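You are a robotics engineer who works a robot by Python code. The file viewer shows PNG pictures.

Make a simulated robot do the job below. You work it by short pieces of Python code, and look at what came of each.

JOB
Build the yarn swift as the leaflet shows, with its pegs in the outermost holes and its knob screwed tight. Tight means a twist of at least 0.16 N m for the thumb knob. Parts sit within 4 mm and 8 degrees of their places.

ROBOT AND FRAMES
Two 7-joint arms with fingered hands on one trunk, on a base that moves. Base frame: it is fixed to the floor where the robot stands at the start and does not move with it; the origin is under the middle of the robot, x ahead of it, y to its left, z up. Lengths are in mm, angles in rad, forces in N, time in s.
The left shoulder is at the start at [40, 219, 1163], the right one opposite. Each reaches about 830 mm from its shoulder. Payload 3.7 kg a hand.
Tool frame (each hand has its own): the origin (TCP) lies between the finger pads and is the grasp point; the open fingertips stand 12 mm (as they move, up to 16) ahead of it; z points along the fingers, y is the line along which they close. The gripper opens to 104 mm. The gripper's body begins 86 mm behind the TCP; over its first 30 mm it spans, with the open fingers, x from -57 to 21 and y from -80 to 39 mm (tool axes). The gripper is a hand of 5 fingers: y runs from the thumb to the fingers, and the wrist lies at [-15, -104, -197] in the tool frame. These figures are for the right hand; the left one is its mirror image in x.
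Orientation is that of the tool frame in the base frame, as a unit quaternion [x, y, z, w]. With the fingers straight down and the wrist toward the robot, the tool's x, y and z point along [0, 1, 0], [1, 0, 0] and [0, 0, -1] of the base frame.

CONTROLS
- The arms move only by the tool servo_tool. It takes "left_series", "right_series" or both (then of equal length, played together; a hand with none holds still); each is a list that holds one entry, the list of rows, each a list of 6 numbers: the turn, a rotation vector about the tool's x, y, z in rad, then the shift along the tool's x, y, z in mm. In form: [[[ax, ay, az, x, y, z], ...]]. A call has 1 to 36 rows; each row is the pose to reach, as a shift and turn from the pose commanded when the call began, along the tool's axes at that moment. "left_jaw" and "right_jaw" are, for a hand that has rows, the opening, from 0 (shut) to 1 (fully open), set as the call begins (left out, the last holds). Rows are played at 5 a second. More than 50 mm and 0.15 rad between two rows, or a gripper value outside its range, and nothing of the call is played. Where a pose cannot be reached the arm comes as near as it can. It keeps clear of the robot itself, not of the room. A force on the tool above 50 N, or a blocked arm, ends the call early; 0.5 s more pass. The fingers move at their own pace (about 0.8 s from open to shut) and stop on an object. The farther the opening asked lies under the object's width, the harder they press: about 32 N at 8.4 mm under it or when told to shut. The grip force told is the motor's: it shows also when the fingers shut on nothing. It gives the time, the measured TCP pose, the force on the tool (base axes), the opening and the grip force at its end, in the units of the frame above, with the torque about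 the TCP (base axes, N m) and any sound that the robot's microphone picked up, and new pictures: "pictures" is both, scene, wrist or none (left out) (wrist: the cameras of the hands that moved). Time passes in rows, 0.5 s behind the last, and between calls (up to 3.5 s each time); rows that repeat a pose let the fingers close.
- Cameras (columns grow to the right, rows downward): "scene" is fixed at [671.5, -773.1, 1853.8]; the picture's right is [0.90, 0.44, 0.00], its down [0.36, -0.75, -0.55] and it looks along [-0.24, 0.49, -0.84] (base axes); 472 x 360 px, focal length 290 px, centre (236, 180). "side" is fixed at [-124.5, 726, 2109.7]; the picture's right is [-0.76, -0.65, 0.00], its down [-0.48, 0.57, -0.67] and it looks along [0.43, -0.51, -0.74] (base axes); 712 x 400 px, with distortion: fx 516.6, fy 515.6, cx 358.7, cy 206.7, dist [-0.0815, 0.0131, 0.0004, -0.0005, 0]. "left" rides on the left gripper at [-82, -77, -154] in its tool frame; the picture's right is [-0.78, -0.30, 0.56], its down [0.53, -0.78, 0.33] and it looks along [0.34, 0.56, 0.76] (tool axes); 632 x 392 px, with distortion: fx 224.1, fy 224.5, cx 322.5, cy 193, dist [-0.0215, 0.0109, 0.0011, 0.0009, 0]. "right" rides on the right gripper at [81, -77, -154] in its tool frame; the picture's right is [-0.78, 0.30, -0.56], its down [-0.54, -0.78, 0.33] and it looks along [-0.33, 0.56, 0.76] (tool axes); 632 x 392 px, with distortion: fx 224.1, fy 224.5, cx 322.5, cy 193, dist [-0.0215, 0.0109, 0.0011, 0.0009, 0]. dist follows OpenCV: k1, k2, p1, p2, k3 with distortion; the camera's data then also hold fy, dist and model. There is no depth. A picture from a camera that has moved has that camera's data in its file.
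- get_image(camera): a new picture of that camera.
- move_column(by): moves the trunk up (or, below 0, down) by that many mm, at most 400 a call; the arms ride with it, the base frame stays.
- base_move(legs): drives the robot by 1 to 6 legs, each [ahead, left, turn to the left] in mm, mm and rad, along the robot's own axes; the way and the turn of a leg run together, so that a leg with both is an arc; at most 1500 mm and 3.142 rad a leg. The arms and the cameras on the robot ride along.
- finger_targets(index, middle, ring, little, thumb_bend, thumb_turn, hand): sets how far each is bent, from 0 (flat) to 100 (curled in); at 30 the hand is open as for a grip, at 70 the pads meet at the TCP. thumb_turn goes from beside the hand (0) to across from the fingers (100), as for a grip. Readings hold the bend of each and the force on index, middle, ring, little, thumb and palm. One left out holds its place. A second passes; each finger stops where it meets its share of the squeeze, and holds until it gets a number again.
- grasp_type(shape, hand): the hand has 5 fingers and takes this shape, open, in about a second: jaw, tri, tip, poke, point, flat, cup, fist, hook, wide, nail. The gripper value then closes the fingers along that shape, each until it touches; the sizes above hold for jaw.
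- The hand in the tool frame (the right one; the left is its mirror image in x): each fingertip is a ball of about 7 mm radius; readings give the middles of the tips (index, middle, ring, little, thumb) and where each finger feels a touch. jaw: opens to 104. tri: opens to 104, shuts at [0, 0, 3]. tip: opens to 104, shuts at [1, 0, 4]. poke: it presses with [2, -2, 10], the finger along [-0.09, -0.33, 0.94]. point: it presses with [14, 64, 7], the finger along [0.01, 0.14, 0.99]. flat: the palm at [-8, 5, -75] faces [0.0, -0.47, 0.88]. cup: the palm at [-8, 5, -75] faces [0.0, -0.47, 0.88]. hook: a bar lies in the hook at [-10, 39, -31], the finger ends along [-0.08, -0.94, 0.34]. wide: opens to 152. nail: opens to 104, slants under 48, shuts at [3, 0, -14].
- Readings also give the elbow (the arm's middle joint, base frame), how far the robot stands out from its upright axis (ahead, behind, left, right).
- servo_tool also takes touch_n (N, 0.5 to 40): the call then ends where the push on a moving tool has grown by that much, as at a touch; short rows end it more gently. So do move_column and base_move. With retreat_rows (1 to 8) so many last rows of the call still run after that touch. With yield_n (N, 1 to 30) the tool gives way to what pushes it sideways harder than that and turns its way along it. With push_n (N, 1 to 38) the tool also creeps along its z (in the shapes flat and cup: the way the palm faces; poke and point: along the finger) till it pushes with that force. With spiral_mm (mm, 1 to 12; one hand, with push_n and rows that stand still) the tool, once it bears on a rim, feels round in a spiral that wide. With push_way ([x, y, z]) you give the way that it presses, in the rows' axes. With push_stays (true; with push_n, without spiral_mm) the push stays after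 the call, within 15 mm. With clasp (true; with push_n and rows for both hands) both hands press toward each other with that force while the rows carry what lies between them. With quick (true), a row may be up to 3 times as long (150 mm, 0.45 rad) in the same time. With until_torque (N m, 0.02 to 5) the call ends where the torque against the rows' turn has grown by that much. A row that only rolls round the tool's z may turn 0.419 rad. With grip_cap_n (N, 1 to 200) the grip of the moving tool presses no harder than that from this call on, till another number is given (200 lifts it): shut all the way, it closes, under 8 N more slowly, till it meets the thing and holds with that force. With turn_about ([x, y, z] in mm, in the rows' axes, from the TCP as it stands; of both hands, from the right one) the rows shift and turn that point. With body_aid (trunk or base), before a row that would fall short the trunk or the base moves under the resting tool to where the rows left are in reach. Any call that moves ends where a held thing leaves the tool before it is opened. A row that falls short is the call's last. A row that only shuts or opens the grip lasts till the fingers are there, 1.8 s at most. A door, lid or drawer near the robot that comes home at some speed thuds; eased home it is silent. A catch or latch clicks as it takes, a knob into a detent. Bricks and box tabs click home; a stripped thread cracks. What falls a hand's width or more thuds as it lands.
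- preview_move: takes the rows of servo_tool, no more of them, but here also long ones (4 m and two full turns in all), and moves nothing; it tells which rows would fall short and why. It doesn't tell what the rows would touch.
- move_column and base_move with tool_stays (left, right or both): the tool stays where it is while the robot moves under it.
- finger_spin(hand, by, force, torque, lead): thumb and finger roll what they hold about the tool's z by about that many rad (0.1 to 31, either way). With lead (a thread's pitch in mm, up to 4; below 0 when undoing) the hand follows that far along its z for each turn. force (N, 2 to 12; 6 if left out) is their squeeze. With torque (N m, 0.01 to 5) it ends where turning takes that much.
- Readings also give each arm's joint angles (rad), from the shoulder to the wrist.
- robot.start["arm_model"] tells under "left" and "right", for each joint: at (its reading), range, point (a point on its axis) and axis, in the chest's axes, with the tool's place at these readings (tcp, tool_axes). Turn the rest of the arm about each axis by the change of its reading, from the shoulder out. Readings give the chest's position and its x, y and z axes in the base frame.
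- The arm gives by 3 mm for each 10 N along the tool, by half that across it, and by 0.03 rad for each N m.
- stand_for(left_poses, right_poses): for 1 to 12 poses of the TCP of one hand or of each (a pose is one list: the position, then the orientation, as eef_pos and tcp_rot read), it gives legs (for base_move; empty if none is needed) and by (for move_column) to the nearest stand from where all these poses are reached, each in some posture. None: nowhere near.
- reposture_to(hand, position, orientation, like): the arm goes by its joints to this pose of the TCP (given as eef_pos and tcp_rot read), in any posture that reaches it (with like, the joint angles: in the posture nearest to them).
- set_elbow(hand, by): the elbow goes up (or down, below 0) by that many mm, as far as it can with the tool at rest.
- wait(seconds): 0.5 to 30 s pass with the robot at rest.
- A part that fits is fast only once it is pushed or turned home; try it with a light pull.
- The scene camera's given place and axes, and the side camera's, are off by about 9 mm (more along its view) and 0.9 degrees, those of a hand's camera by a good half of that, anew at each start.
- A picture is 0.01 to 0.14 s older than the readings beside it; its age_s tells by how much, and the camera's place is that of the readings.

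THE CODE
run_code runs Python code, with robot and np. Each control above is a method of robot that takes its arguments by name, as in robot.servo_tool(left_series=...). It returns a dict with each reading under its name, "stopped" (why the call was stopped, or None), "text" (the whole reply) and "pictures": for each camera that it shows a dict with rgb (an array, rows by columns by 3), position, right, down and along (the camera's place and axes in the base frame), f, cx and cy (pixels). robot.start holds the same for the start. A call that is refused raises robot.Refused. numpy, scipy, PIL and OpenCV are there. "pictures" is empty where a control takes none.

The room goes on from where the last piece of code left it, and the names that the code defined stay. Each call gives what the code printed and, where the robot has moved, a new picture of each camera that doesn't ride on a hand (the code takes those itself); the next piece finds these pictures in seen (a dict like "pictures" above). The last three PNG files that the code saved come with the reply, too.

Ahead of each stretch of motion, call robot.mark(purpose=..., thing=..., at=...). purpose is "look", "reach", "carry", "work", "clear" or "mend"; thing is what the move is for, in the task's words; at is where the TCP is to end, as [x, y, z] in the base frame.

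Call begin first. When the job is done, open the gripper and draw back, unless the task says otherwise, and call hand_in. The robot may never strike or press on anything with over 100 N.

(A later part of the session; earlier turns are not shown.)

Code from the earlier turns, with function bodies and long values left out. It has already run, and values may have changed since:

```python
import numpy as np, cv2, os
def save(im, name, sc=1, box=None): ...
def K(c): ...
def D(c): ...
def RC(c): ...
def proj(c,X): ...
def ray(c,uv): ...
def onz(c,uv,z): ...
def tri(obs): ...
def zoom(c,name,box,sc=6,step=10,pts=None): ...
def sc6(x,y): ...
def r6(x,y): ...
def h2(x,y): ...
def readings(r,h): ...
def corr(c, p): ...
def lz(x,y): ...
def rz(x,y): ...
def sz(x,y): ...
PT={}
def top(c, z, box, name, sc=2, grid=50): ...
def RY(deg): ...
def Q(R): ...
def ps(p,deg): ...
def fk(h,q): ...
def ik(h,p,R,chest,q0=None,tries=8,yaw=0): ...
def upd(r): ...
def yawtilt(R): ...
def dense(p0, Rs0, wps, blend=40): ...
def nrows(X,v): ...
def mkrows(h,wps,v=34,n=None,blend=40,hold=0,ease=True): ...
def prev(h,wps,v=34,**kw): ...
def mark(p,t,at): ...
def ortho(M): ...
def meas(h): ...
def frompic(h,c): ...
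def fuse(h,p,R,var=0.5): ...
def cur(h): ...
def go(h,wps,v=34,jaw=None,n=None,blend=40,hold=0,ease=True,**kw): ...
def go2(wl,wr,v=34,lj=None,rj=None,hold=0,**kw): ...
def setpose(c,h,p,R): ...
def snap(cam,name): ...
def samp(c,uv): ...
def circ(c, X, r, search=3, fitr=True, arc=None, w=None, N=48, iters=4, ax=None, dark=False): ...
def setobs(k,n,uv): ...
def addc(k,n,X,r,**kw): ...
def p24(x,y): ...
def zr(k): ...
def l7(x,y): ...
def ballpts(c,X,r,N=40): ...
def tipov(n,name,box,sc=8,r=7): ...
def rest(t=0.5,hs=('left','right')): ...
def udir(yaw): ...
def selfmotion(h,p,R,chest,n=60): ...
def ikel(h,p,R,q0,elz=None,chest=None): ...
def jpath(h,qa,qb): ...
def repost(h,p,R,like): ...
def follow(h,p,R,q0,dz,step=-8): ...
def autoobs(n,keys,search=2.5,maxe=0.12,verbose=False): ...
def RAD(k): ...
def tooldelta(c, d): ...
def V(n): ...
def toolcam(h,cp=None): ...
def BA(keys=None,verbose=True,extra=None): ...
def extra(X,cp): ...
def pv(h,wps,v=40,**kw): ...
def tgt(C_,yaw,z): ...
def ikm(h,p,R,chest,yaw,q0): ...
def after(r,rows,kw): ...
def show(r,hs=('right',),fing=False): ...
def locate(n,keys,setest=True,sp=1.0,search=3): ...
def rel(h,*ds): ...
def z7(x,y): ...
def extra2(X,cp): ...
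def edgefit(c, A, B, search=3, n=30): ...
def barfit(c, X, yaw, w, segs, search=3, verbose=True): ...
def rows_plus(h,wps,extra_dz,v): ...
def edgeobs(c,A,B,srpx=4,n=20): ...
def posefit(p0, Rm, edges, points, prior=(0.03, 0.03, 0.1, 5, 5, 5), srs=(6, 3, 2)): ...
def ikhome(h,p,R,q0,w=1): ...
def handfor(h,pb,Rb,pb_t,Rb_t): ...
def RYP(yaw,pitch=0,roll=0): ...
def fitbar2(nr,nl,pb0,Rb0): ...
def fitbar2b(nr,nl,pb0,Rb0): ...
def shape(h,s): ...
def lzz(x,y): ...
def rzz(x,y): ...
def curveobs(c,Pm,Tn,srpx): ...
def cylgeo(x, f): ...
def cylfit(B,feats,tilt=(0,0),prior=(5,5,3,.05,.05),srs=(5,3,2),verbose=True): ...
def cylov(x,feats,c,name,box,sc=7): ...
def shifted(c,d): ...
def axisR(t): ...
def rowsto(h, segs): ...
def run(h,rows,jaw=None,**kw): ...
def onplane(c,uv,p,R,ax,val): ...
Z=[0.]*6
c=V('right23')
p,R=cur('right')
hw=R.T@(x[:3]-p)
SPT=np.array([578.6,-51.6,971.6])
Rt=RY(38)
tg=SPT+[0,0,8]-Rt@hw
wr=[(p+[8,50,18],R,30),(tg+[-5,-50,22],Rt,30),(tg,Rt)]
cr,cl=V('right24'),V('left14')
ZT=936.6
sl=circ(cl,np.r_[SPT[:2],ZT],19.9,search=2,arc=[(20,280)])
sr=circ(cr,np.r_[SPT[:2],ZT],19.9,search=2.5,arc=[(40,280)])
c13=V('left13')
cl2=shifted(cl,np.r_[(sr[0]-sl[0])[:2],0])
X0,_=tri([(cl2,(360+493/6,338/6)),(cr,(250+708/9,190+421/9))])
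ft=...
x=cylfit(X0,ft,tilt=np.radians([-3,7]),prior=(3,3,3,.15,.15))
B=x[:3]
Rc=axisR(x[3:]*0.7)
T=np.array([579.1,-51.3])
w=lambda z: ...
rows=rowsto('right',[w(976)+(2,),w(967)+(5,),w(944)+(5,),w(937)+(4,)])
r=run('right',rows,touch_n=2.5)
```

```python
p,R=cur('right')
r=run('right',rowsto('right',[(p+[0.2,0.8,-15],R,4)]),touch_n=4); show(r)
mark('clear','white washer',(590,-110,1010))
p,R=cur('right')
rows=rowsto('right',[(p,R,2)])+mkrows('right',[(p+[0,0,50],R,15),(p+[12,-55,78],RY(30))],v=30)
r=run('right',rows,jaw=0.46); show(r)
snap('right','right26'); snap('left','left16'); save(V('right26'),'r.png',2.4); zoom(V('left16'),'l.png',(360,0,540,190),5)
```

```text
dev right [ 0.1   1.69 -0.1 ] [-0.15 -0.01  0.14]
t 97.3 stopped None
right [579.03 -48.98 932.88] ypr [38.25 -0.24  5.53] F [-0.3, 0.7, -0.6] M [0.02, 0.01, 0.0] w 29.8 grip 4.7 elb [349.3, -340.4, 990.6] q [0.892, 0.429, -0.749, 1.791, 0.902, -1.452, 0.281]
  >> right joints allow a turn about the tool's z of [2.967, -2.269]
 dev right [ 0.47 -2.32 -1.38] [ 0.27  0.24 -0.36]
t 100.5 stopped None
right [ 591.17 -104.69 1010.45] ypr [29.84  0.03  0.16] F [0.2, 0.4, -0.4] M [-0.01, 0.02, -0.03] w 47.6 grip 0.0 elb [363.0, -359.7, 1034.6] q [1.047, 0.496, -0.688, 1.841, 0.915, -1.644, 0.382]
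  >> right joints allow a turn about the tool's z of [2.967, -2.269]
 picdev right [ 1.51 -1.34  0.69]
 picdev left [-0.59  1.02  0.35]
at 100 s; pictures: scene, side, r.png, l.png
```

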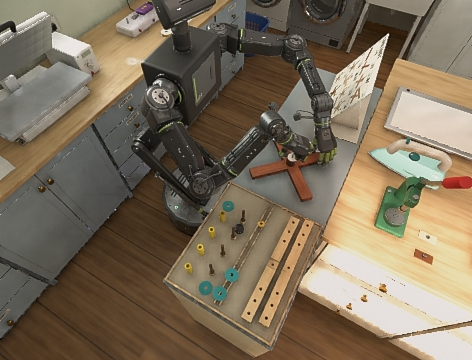

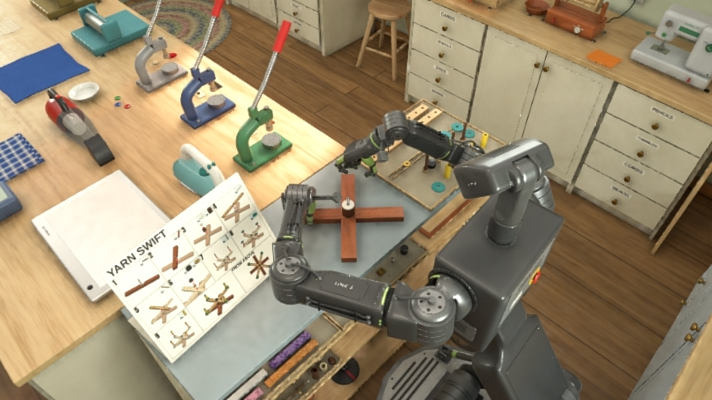

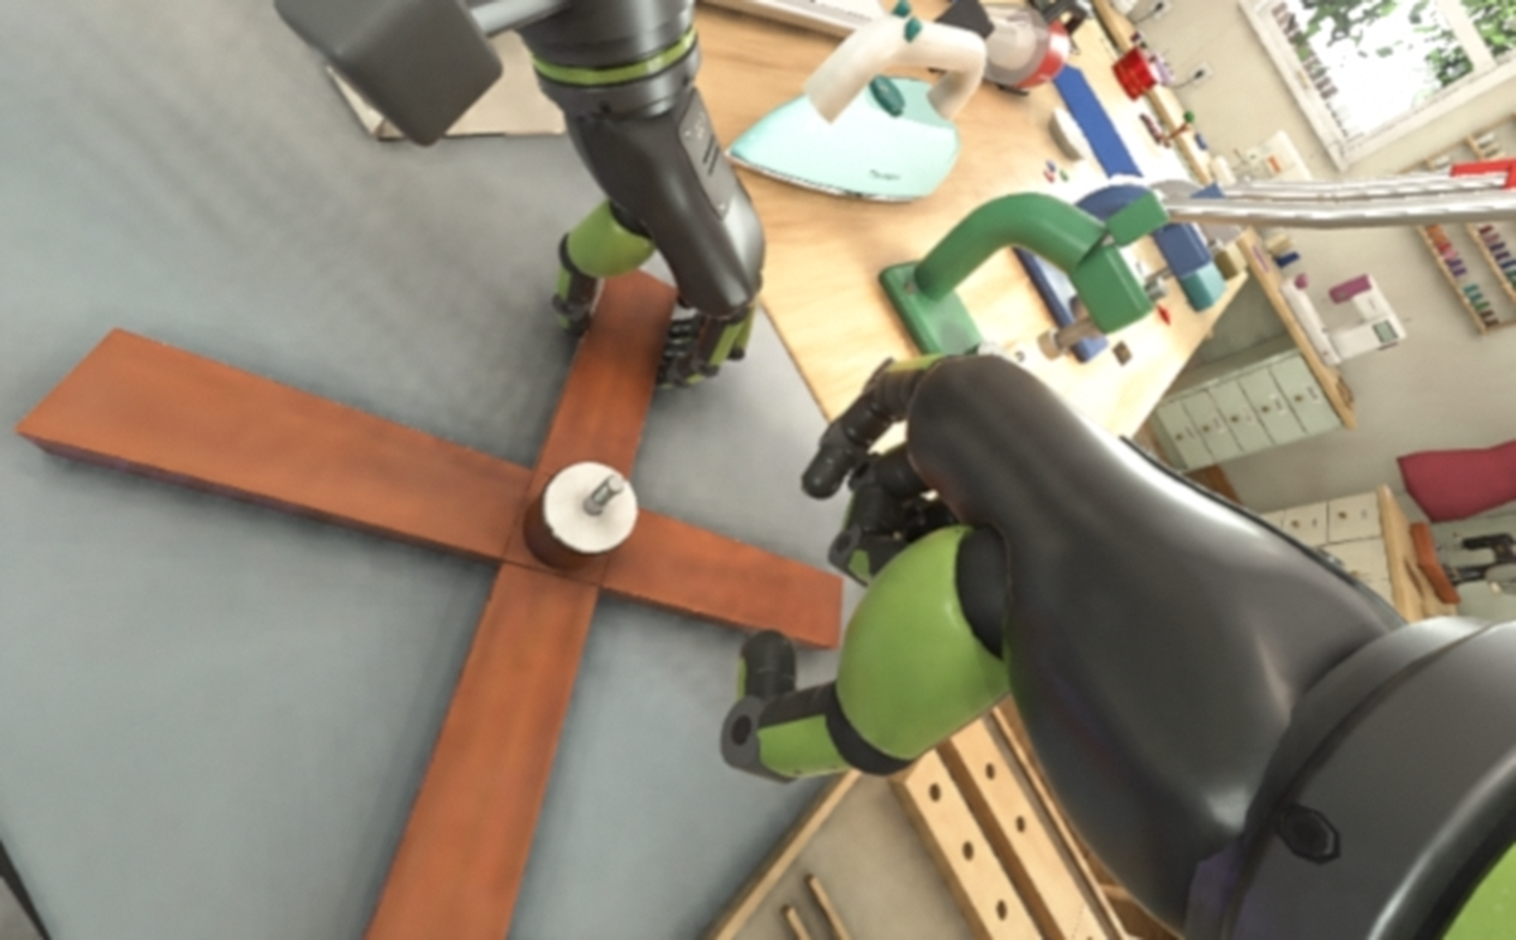

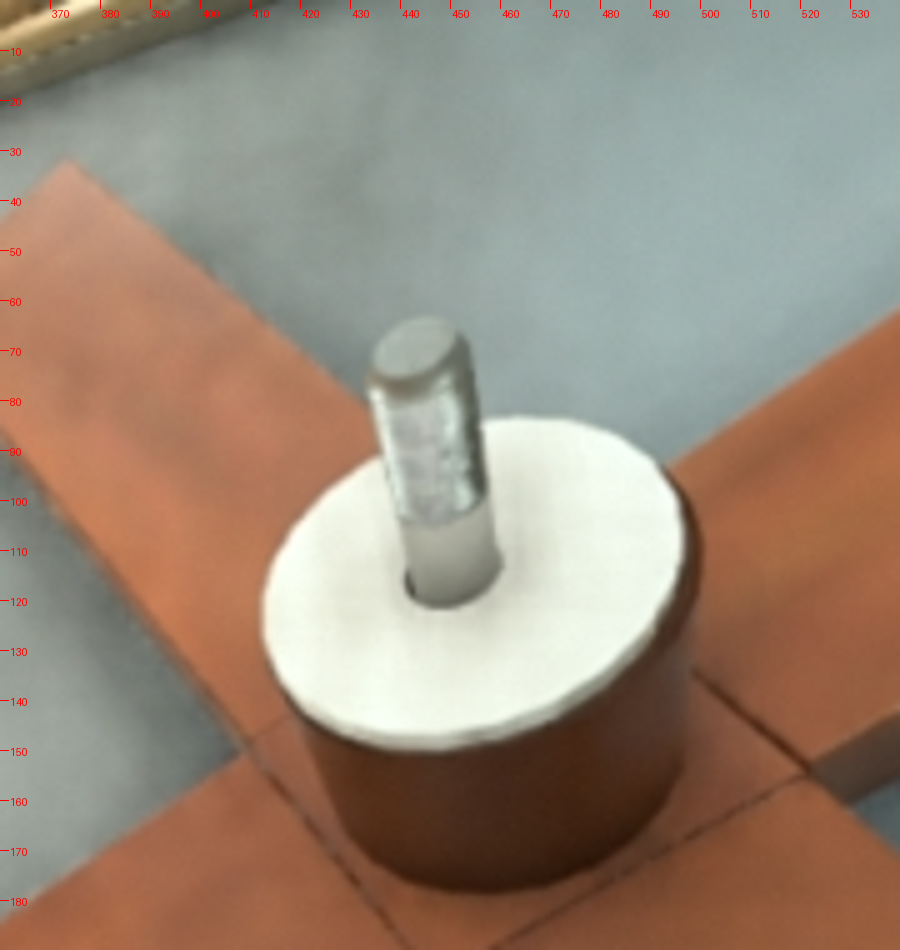

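```python
print(tri([(V('scene0'),(388,34)),(V('left2'),p24(194,34))]), onz(V('left2'),p24(630,362),880), onz(V('scene0'),(359,144),880))
snap('scene','sceneN'); top(V('sceneN'),904,(380,780,-680,-230),'t1.png',3)
c=V('right21')
for k in('armA1','armA2','armA3','armB1','armB2','armB3'):
    X,rr,e=circ(c,PT[k],4.6,search=3,dark=True); print(k,X-PT[k],rr)
c=V('right10'); print('B10',barfit(c,PT['armAh']+[0,0,8.2],-3.5,32,[(1,30,110)],search=3))
```

```text
(array([ 750.98,  240.04, 1229.35]), [array([-5.6, 30.5]), array([-189.6,  -60.5])]) [719.18 192.25 880.  ] [807.47 195.77 880.  ]
armA1 [2.15 1.72 0.  ] 4.224955951677046
armA2 [2.23 1.35 0.  ] 4.2016912216743325
armA3 [2.09 0.84 0.  ] 4.250631782439007
armB1 [2.98 1.83 0.  ] 4.209483915605615
armB2 [2.62 1.31 0.  ] 4.302626274037445
armB3 [2.41 1.12 0.  ] 4.153902175925445
  edge 1 30 110 16.2 15.63 0.06
B10 (array([ 668.08, -465.04,  904.32]), np.float64(-3.095926302684566), np.float64(32.0))
at 100 s; pictures: t1.png
```

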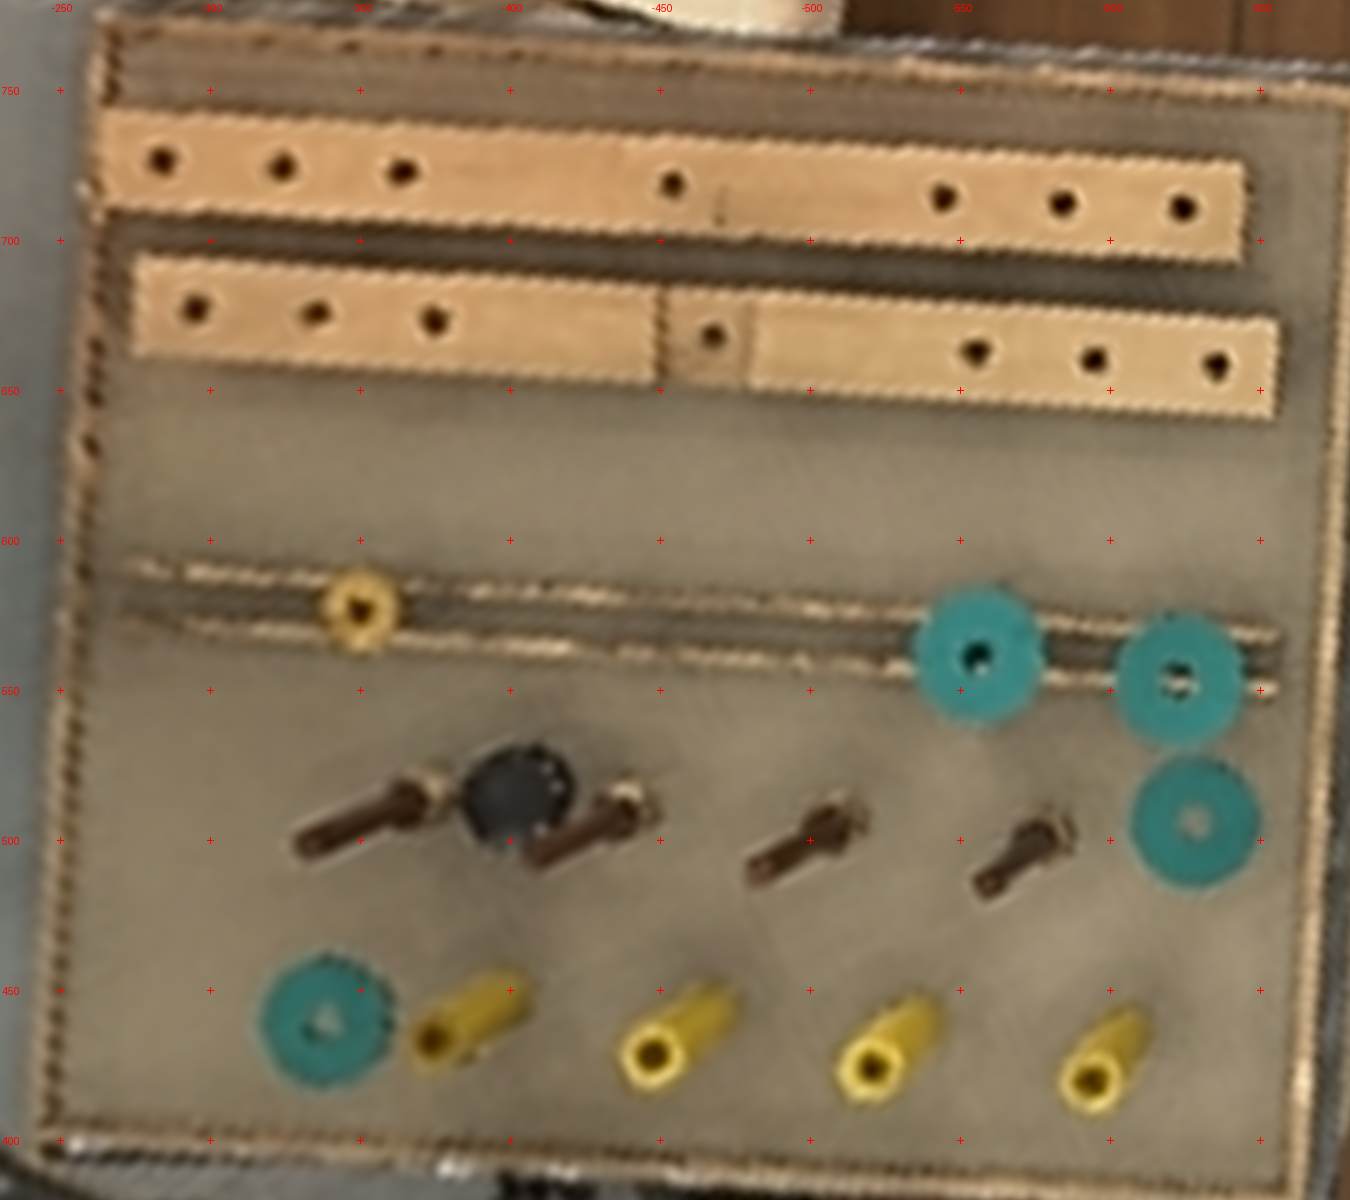

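```python
YA=-3.3; Ra_=RY(YA); A0=np.array([668.0,-465.0,904.3])
g=A0-26*Ra_[:,0]-4*Ra_[:,1]; g[2]=925
mark('reach','lower arm',(g[0],g[1],901))
r=shape('right','jaw')
pl_,Rl=cur('left'); p,R=cur('right')
wl=[(pl_+[0,0,0.5],Rl,0.2),(pl_+[0,0,70],Rl,40),((672,92,1030),RY(-20))]
wr=[(np.r_[g[:2]+[-5,40],1000],Ra_,50),(g,Ra_)]
print(pv('left',wl),pv('right',wr))
rr_=mkrows('right',wr); rl_=[Z,Z]+mkrows('left',wl[1:],n=len(rr_)-2)
r=after(upd(robot.servo_tool(left_series=[rl_],right_series=[rr_],left_jaw=0.62,right_jaw=0.385,grip_cap_n=200)),{'left':rl_,'right':rr_},{}); show(r,('right','left'),True)
snap('right','right27'); snap('left','left17'); save(V('left17'),'l.png',2.4)
locate('right27',['armBh','armB1','armB2','armB3','brass'],sp=1,search=3)
c=V('right27'); p,R=cur('right')
for k in('armAh','armA2','armA3'):
    X,rr,e=circ(c,PT[k],RAD(k)[0],search=3,dark=True); print(k,X-PT[k],rr,R.T@(X-p))
print(R.T@(PT['armBh']-p),R.T@(PT['armB4']-p))
tipov('right27','r.png',(210,150,400,330),6)
```

```text
every row is in reach every row is in reach
 dev left [-2.2 -0.9  2.4] [ 0.16 -0.03 -0.36]
 dev right [-1.11  1.63  0.6 ] [ 0.08 -0.08  0.38]
t 106.2 stopped None
right [ 661.95 -489.91  925.3 ] ypr [-3.09 -0.04  0.05] F [0.2, 0.3, -0.5] M [0.03, 0.03, -0.03] w 40.3 grip 0.0 elb [276.1, -463.4, 1046.3] q [0.857, 0.908, -0.4, 1.204, 0.953, -1.246, -0.009]
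  tips [[5.8, 26.5, 3.0], [-11.0, 26.5, 3.8], [-27.3, 27.8, -0.1], [-43.3, 30.3, -11.5], [0.3, -27.9, 3.1]] ff [0.0, 0.0, 0.0, 0.0, 0.0, 0.1] touch None
left [ 671.24   91.69 1030.83] ypr [-20.17   0.01   0.07] F [-0.2, -0.1, 1.2] M [0.0, 0.02, 0.0] w 65.1 grip 0.1 elb [380.3, 371.2, 1220.5] q [1.789, 0.546, -1.677, 1.491, 1.363, -1.065, 0.682]
  tips [[-5.7, 38.3, 4.3], [11.2, 39.0, 4.3], [27.4, 39.8, 0.3], [42.0, 41.8, -12.2], [0.0, -40.2, 3.5]] ff [0.1, 0.0, 0.1, 0.0, 0.1, 0.0] touch None
  >> left joints allow a turn about the tool's z of [1.396, -1.92]
  >> right joints allow a turn about the tool's z of [1.92, -0.873]
 picdev right [-0.57 -0.79  0.89]
 picdev left [-1.33 -0.94  0.03]
locate right27 4 [-0.1   0.91 -0.04] [0.   0.   0.04] rms 0.08
armAh [ 0.08 -0.18  0.  ] 4.211557695972817 [24.31  4.8  29.47]
armA2 [-0.1  -0.13  0.  ] 4.828046554830554 [154.45   5.19  21.5 ]
armA3 [-0.01 -0.08  0.  ] 4.82665971888135 [114.47   5.03  21.39]
[37.99 54.82 21.32] [-52.17  55.24  21.19]
at 106 s; pictures: scene, side, l.png, r.png
```

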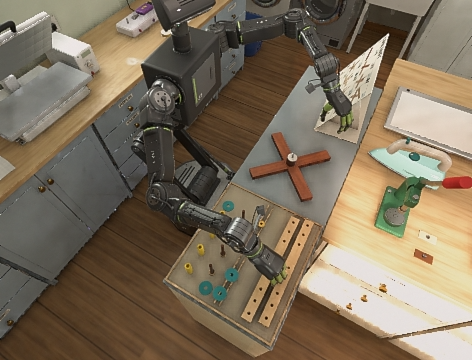

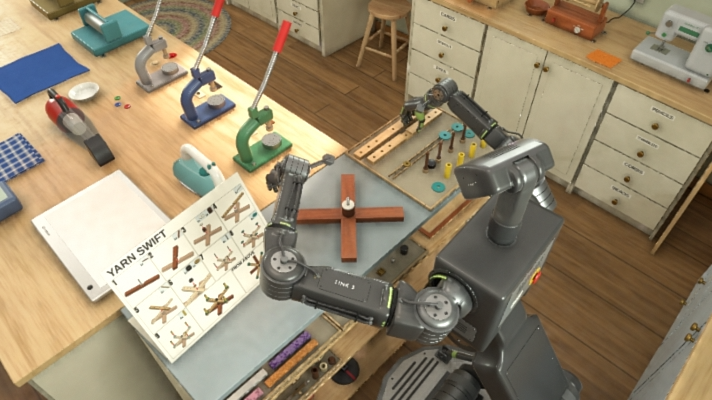

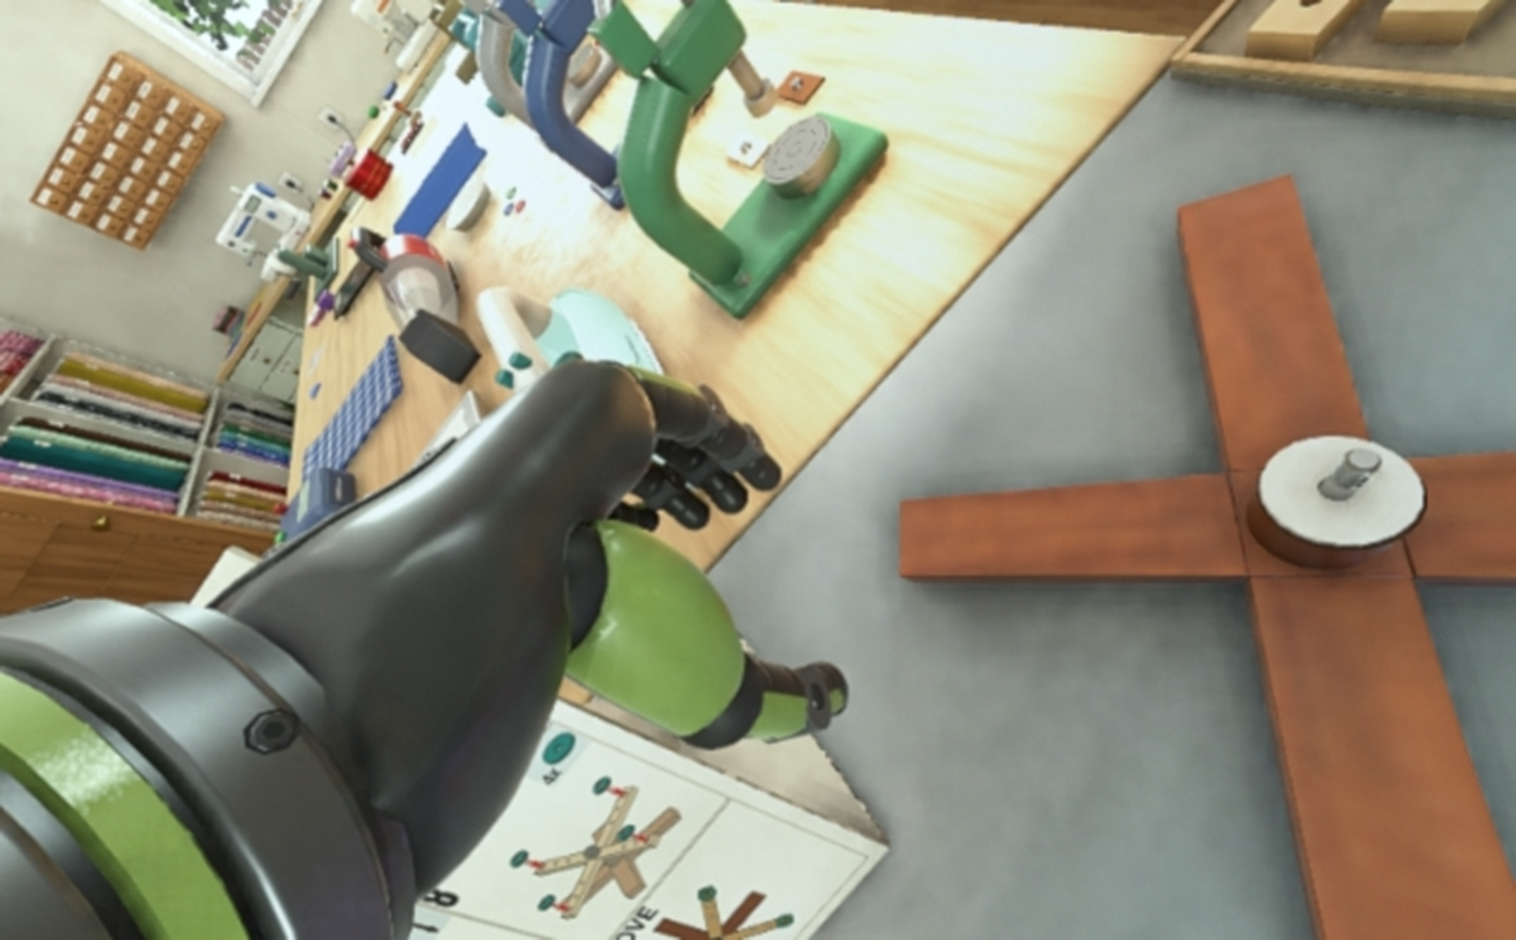

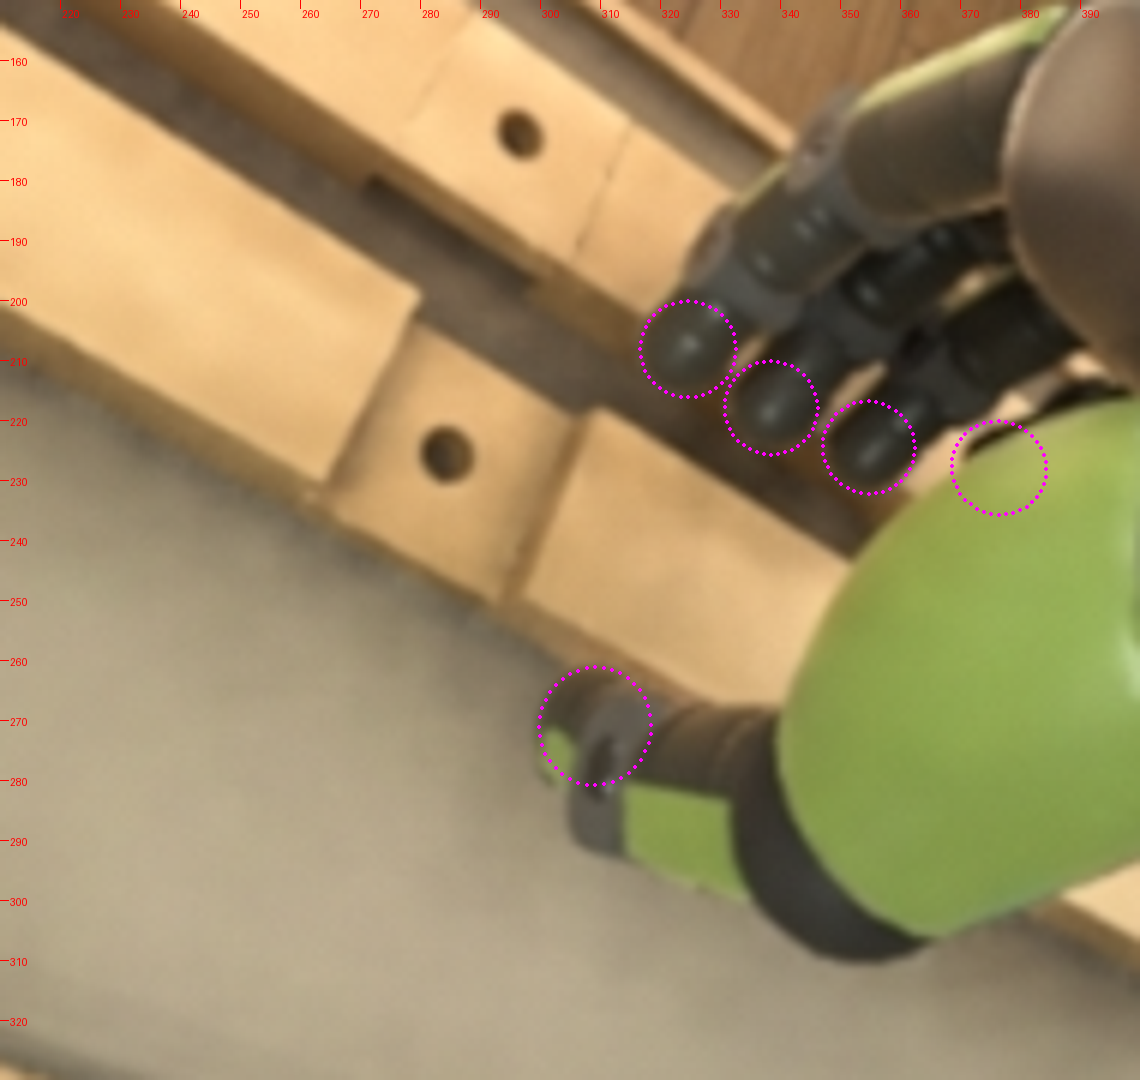

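```python
r=run('right',rowsto('right',[(p+R@[-1,1.8,8],R,2),(p+R@[-1,1.8,24.3],R,4)]),touch_n=5); show(r,fing=True)
if not r['stopped']:
    r=run('right',[Z]*6,jaw=0); show(r,fing=True)
snap('right','right28'); save(V('right28'),'r.png',2.4)
def fitarm(n,pb0,Rb0,zc,holes=(90,130),prior=(.04,.04,.08,4,4,4),extra_cams=()):
    # part frame: origin on the top plane over the middle hole; zc: depth of the visible middle hole
    pts=[]; x=pb0; 
    for it in range(2):
        pts=[]
        for c in [V(n)]+list(extra_cams):
            for s,z,rr in [(0,zc,4.2)]+[(s,0,4.75) for s in holes]:
                X0=x+Rb0@[s,0,z]; uv=proj(c,X0)[0]
                if not(10<uv[0]<622 and 8<uv[1]<384): continue
                X,r2,e=circ(c,X0,rr,search=4 if it==0 else 2,ax=(Rb0[:,0],Rb0[:,1]),dark=True)
                if e<0.15 and abs(r2-rr)<.6: pts.append((c,(s,0,z),proj(c,X)[0],.15))
                elif it: print('  skip',s,r2,e)
        c=V(n); ed=[(c,(20,16,0),(140,16,0)),(c,(20,-16,0),(140,-16,0))]
        x,Rb0=posefit(x,Rb0,ed,pts,prior=prior,srs=(3,2)) if it else quiet(posefit,x,Rb0,[],pts,prior=prior,srs=(3,))
    return x,Rb0
import io,contextlib
def quiet(f,*a,**k):
    with contextlib.redirect_stdout(io.StringIO()): return f(*a,**k)
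p,R=cur('right'); pa,Raa=fitarm('right28',p+R@[25.3,1,-3.3],RY(-4.5),8); print(pa,yawtilt(Raa),R.T@(pa-p))
```

```text
dev right [-0.62 -1.47 -0.04] [-0.01 -0.21 -0.06]
t 108.2 stopped stopped in row 6 (right hand): the force on the tool changed by as much as was asked; the commanded pose now lies on the row's line, as far along as the tool got
right [ 663.22 -490.82  907.73] ypr [-3.04 -0.09  0.09] F [-1.2, -0.9, 2.3] M [-0.02, -0.1, -0.03] w 39.7 grip 0.0 elb [272.9, -460.3, 1039.4] q [0.829, 0.892, -0.4, 1.178, 0.946, -1.199, -0.024]
  tips [[5.8, 26.5, 3.0], [-10.6, 26.2, 4.0], [-27.3, 27.8, -0.1], [-43.3, 30.3, -11.5], [0.3, -27.9, 3.1]] ff [0.0, 2.3, 0.1, 0.1, 0.0, 0.0] touch [None, [-11.2, 38.2, 3.8], None, None, None]
  >> right joints allow a turn about the tool's z of [1.92, -0.873]
 picdev right [ 1.24 -0.04 -0.37]
  e [20. 16.  0.] [140.  16.   0.] 20 -0.09 0.09
  e [ 20. -16.   0.] [140. -16.   0.] 20 -0.06 0.06
  p (0, 0, 8) [ 0.01 -0.02]
  p (90, 0, 0) [ 0.01 -0.02]
  p (130, 0, 0) [ 0.01 -0.02]
[ 666.27 -464.95  905.18] [-3.17 -0.19  0.08] [25.98  1.37  2.49]
at 108 s; pictures: scene, side, r.png
```

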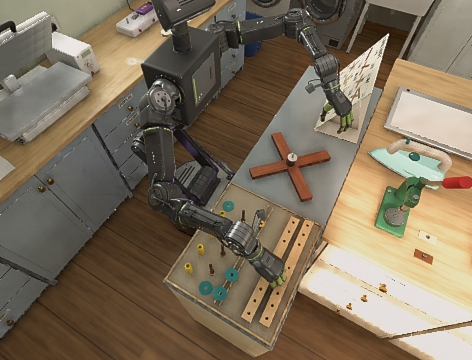

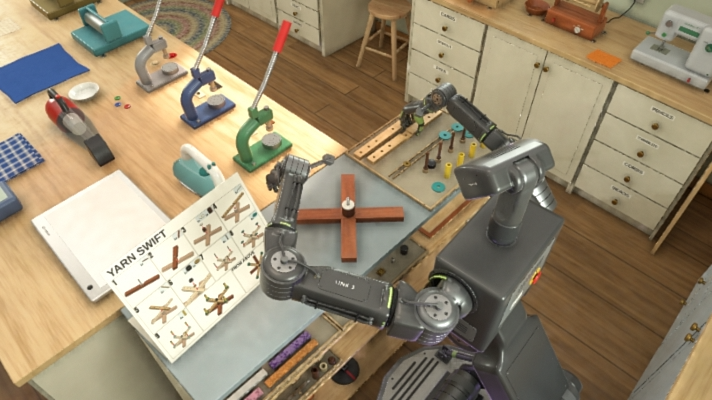

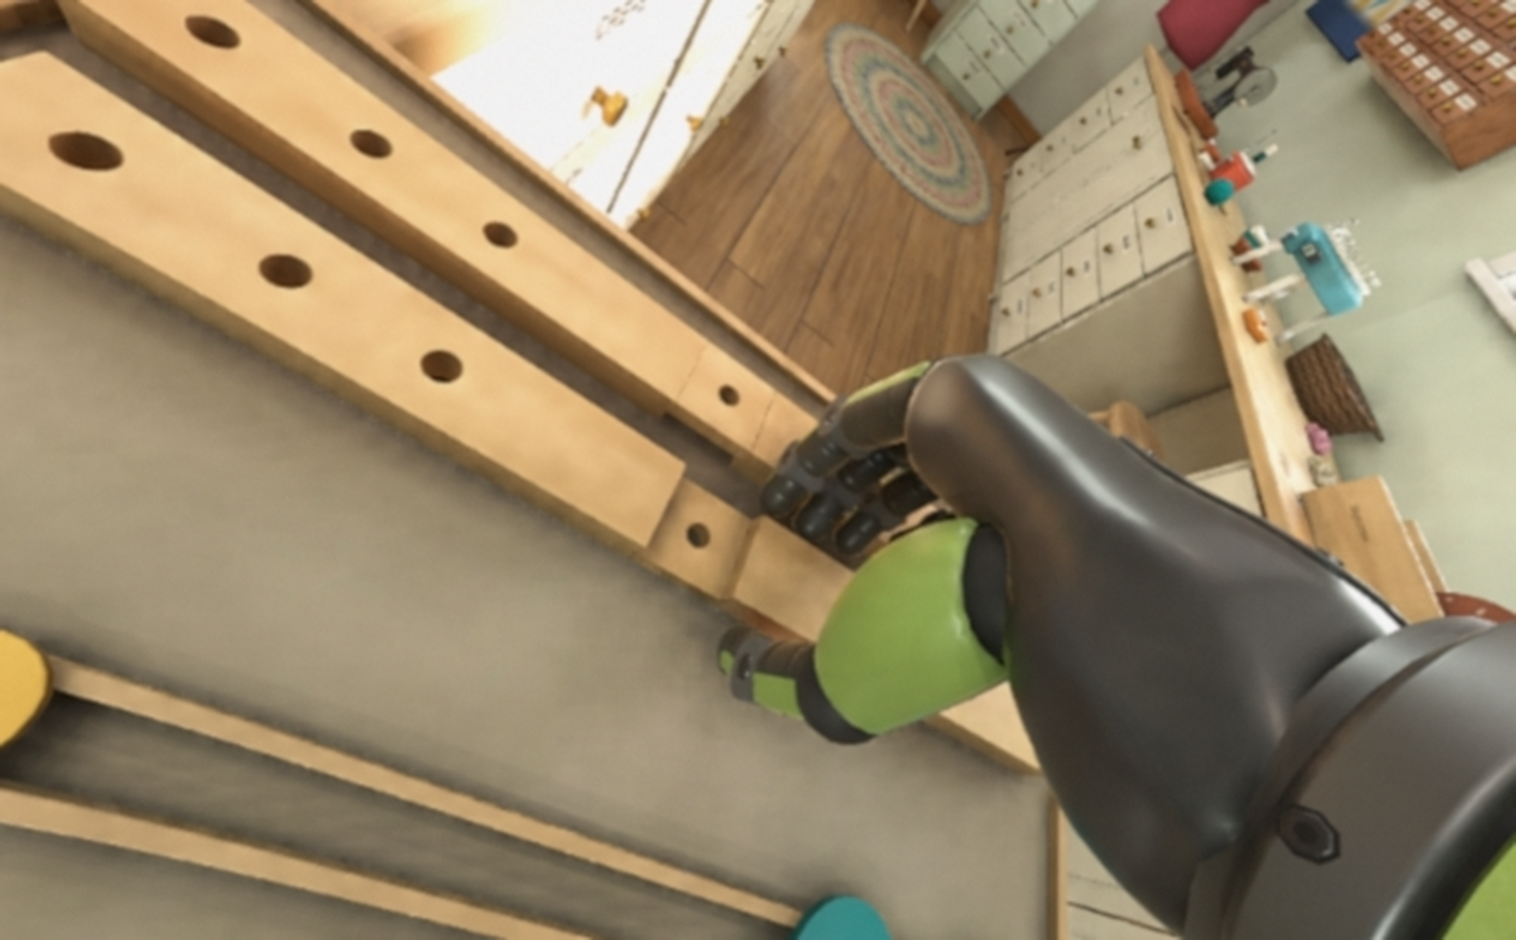

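```python
p,R=cur('right')
r=run('right',rowsto('right',[(p+R@[0,-3.5,0.5],R,1),(p+R@[0,-8,6.6],R,3)]),touch_n=6); show(r,fing=True)
if not r['stopped']:
    r=run('right',[Z]*6,jaw=0); show(r,fing=True)
snap('right','right28'); save(V('right28'),'r.png',2.4)
p,R=cur('right'); pa,Raa=fitarm('right28',p+R@[26,1,-3.3],RY(-4.5),8); print(pa,yawtilt(Raa),R.T@(pa-p))
```

```text
dev right [1.85 0.2  2.38] [ 0.   -0.61  0.03]
t 109.5 stopped None
right [ 655.94 -490.36  901.53] ypr [-3.02 -0.26  0.07] F [1.3, 1.4, 5.5] M [-0.09, -0.22, 0.04] w 41.2 grip 0.1 elb [264.5, -465.2, 1034.3] q [0.785, 0.913, -0.384, 1.218, 0.958, -1.182, -0.01]
  tips [[5.8, 26.5, 3.0], [-11.1, 29.2, 3.7], [-27.3, 27.8, -0.1], [-43.3, 30.3, -11.5], [0.3, -27.9, 3.1]] ff [0.3, 5.1, 0.0, 0.1, 0.0, 0.0] touch [[5.4, 20.5, 4.3], [-12.9, 45.6, 0.5], None, None, None]
  >> right joints allow a turn about the tool's z of [1.92, -0.873]
 dev right [ 1.36  0.76 -1.13] [0.18 0.18 0.11]
t 111.0 stopped None
right [ 656.2  -490.21  901.32] ypr [-3.   -0.22  0.11] F [-0.8, 0.8, 0.9] M [-0.02, -0.01, 0.03] w 24.0 grip 32.2 elb [263.3, -465.8, 1032.6] q [0.785, 0.911, -0.387, 1.213, 0.958, -1.189, -0.012]
  tips [[6.5, 22.4, 3.5], [-12.2, 20.4, 4.0], [-27.0, 19.0, 0.3], [-43.0, 17.8, -11.8], [1.6, -18.8, 2.6]] ff [15.4, 10.7, 3.8, 0.0, 29.1, 0.1] touch [[6.2, 17.9, 4.9], [-10.7, 15.6, 4.4], [-26.8, 14.3, 0.5], None, [1.1, -15.8, 2.3]]
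  >> right_mean force [-0.01, -0.08, 1.73]
  >> right joints allow a turn about the tool's z of [1.92, -0.873]
 picdev right [ 1.   -1.47 -2.22]
  skip 90 4.051127789844319 0.23265418325570453
  e [20. 16.  0.] [140.  16.   0.] 7 -1.83 1.83
  e [ 20. -16.   0.] [140. -16.   0.] 20 -0.16 0.94
  p (0, 0, 8) [ 0.02 -0.03]
  p (130, 0, 0) [ 0.01 -0.01]
[ 663.63 -464.39  904.05] [-4.38  5.39 -0.48] [26.4   5.91 -3.02]
at 111 s; pictures: scene, side, r.png
```

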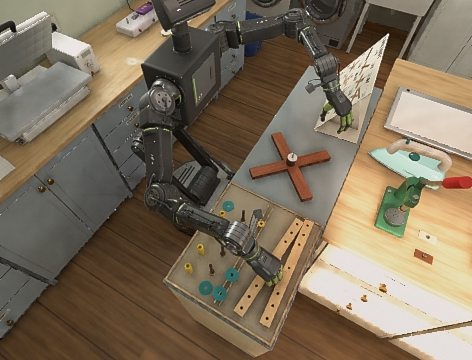

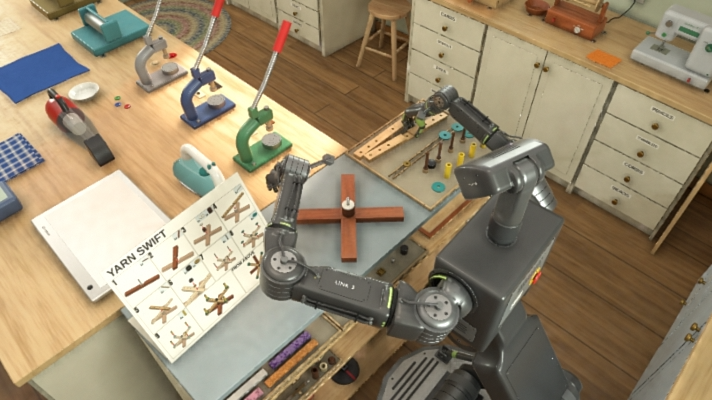

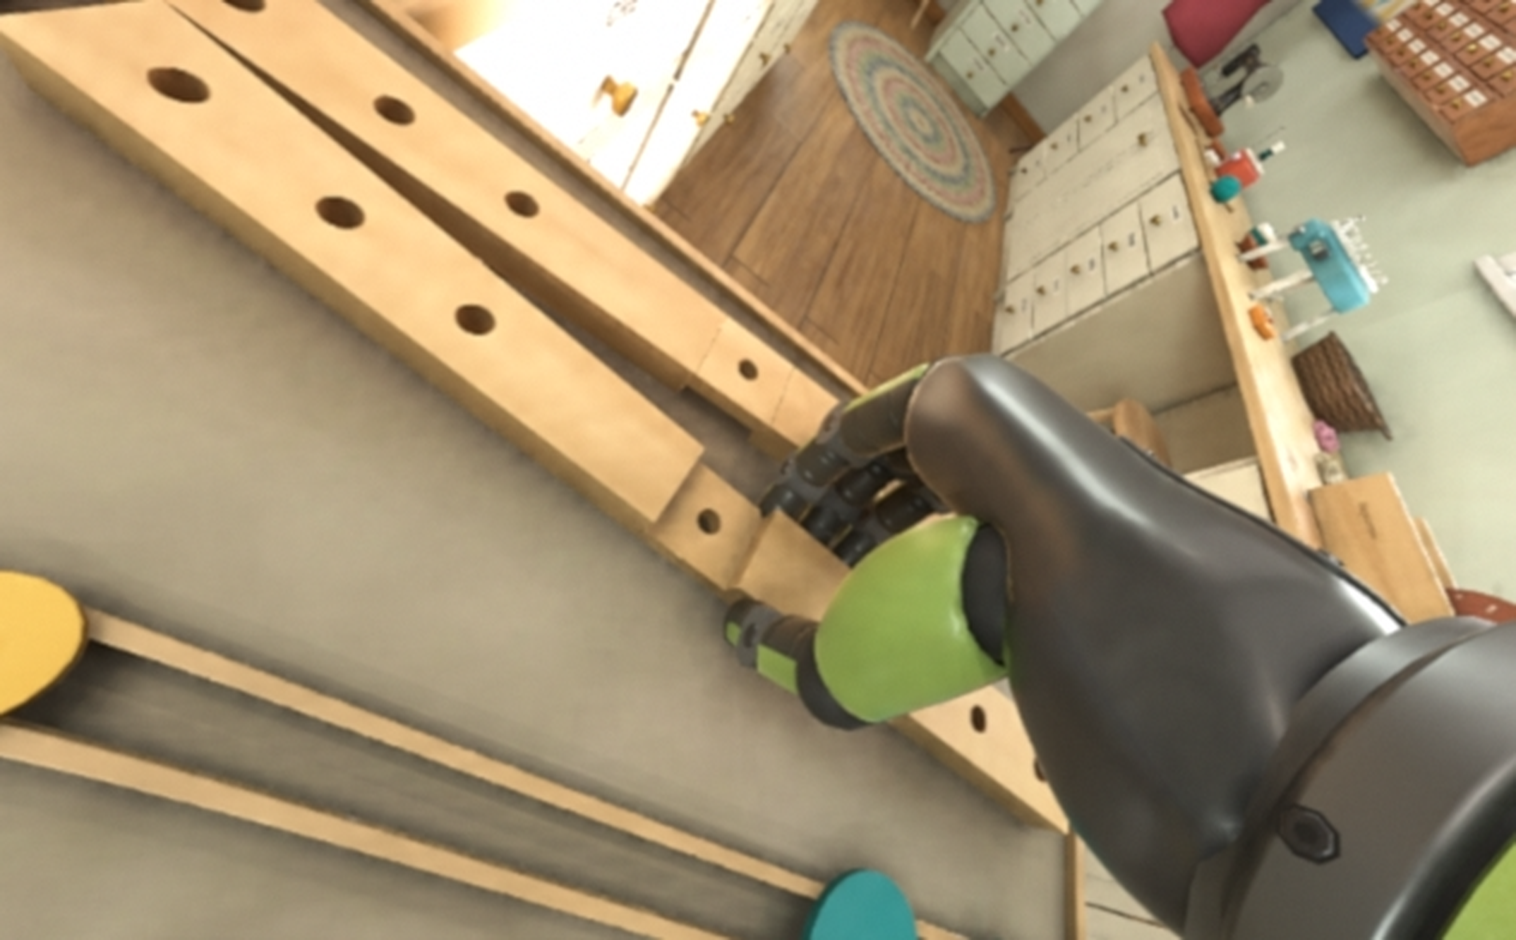

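```python
def armfrom(n,uv0,uv1,s1,z):
    c=V(n); a=onz(c,uv0,z); b=onz(c,uv1,z); d=b-a; return np.degrees(np.arctan2(d[1],d[0]))-90
c=V('right28'); ya=armfrom('right28',p24(475,319),p24(178,84),170,904.3); X=onz(c,p24(709,521),896.3)+[0,0,8]; print(ya,X)
pa,Raa=fitarm('right28',X,RY(ya),8,holes=(90,130,170)); print(pa,yawtilt(Raa),R.T@(pa-p))
cl=V('left17'); Wt=circ(cl,np.array([578.4,-51.3,940]),19,search=4); print('washer',Wt)
print('bar1',barfit(cl,np.r_[Wt[0][:2],901.5],-47.3,44,[(1,30,160),(-1,30,160)],search=4))
tg,Rt=handfor('right',pa,Raa,np.array([578.4,-51.3,1000]),RY(-1.8))
wr=[(p+[0,0,70],R,40),((600,-330,1010),Rt,70),(tg+[0,-60,3],Rt,30),(tg,Rt)]
print(tg,yawtilt(Rt),rows_plus('right',wr,45,32))
```

```text
-10.110298766581877 [ 662.95 -463.92  904.3 ]
  e [20. 16.  0.] [140.  16.   0.] 20 -0.1 0.1
  e [ 20. -16.   0.] [140. -16.   0.] 20 -0.01 0.05
  p (0, 0, 8) [ 0.04 -0.03]
  p (90, 0, 0) [-0.03  0.01]
  p (130, 0, 0) [0.01 0.01]
  p (170, 0, 0) [ 0.02 -0.04]
[ 662.05 -463.78  905.82] [-10.13   0.06   0.07] [26.94  4.31 -4.79]
washer (array([579.41, -50.79, 940.  ]), np.float64(19.160626030726355), 0.10726340335696956)
  edge 1 30 160 21.37 21.44 0.11
  edge -1 30 160 -22.16 -21.6 0.07
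bar1 (array([579.09, -50.44, 901.5 ]), np.float64(-47.43947354938389), np.float64(43.28933744136871))
[576.64 -78.52 995.18] [ 5.34 -0.23  0.03] ('every row is in reach', 19)
at 111 s; pictures: scene, side
```

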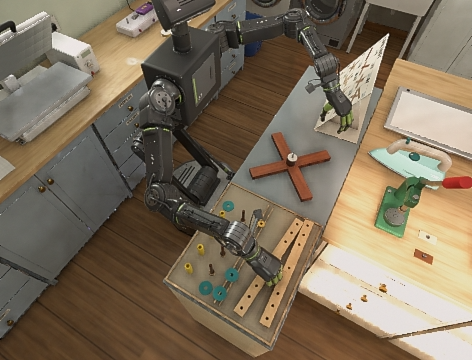

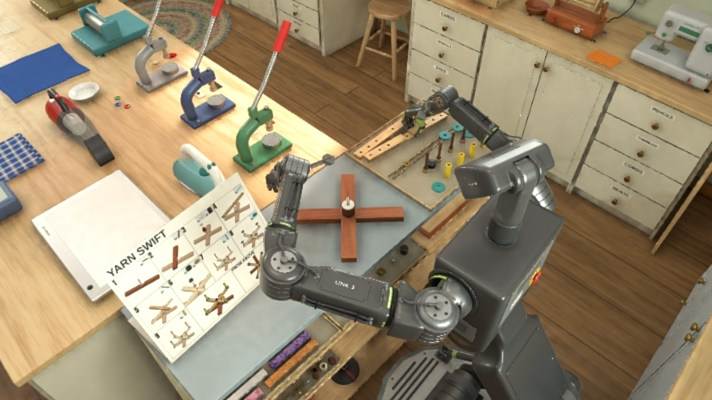

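```python
mark('carry','lower arm',(tg[0],tg[1],951))
r=go('right',wr,v=32); show(r,fing=True)
snap('right','right29'); snap('left','left18'); save(V('right29'),'r.png',2.4); save(V('left18'),'l.png',2.4)
p,R=cur('right')
pa,Raa=fitarm('right29',np.array([578.4,-51.3,999]),RYP(-2,-1),8,holes=(90,130,170)); print(pa,yawtilt(Raa),R.T@(pa-p))
```

```text
dev right [ 1.16  0.62 -2.48] [-0.05  0.23 -0.15]
t 115.7 stopped None
right [577.21 -78.21 993.95] ypr [ 5.26 -0.1   0.01] F [0.0, -0.6, 0.3] M [-0.04, 0.0, 0.0] w 23.9 grip 32.0 elb [376.9, -320.9, 1020.1] q [1.037, 0.368, -0.798, 1.929, 0.593, -1.862, 0.857]
  tips [[6.7, 20.7, 4.7], [-10.3, 20.2, 4.1], [-27.3, 19.5, 0.8], [-43.0, 17.8, -11.8], [0.1, -20.2, 2.3]] ff [14.2, 10.9, 5.3, 0.1, 30.3, 0.1] touch [[7.4, 16.9, 4.1], [-9.8, 16.4, 3.6], [-27.0, 14.6, 0.1], None, [-0.5, -14.6, 2.2]]
  >> right joints allow a turn about the tool's z of [2.269, -3.491]
 picdev right [ 1.92  0.27 -1.44]
 picdev left [-1.04  1.46  1.81]
  skip 90 3.695444865858803 0.04819434454540621
  skip 130 5.933425194008689 0.22011921896046424
  skip 170 4.890942359356374 0.3026832932411212
  e [20. 16.  0.] [140.  16.   0.] 20 0.13 0.18
  e [ 20. -16.   0.] [140. -16.   0.] 16 0.07 0.17
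  p (0, 0, 8) [-0.02  0.04]
[577.87 -51.36 996.78] [ 0.86 -0.93 -1.52] [26.65  2.46 -3.32]
at 116 s; pictures: scene, side, r.png, l.png
```

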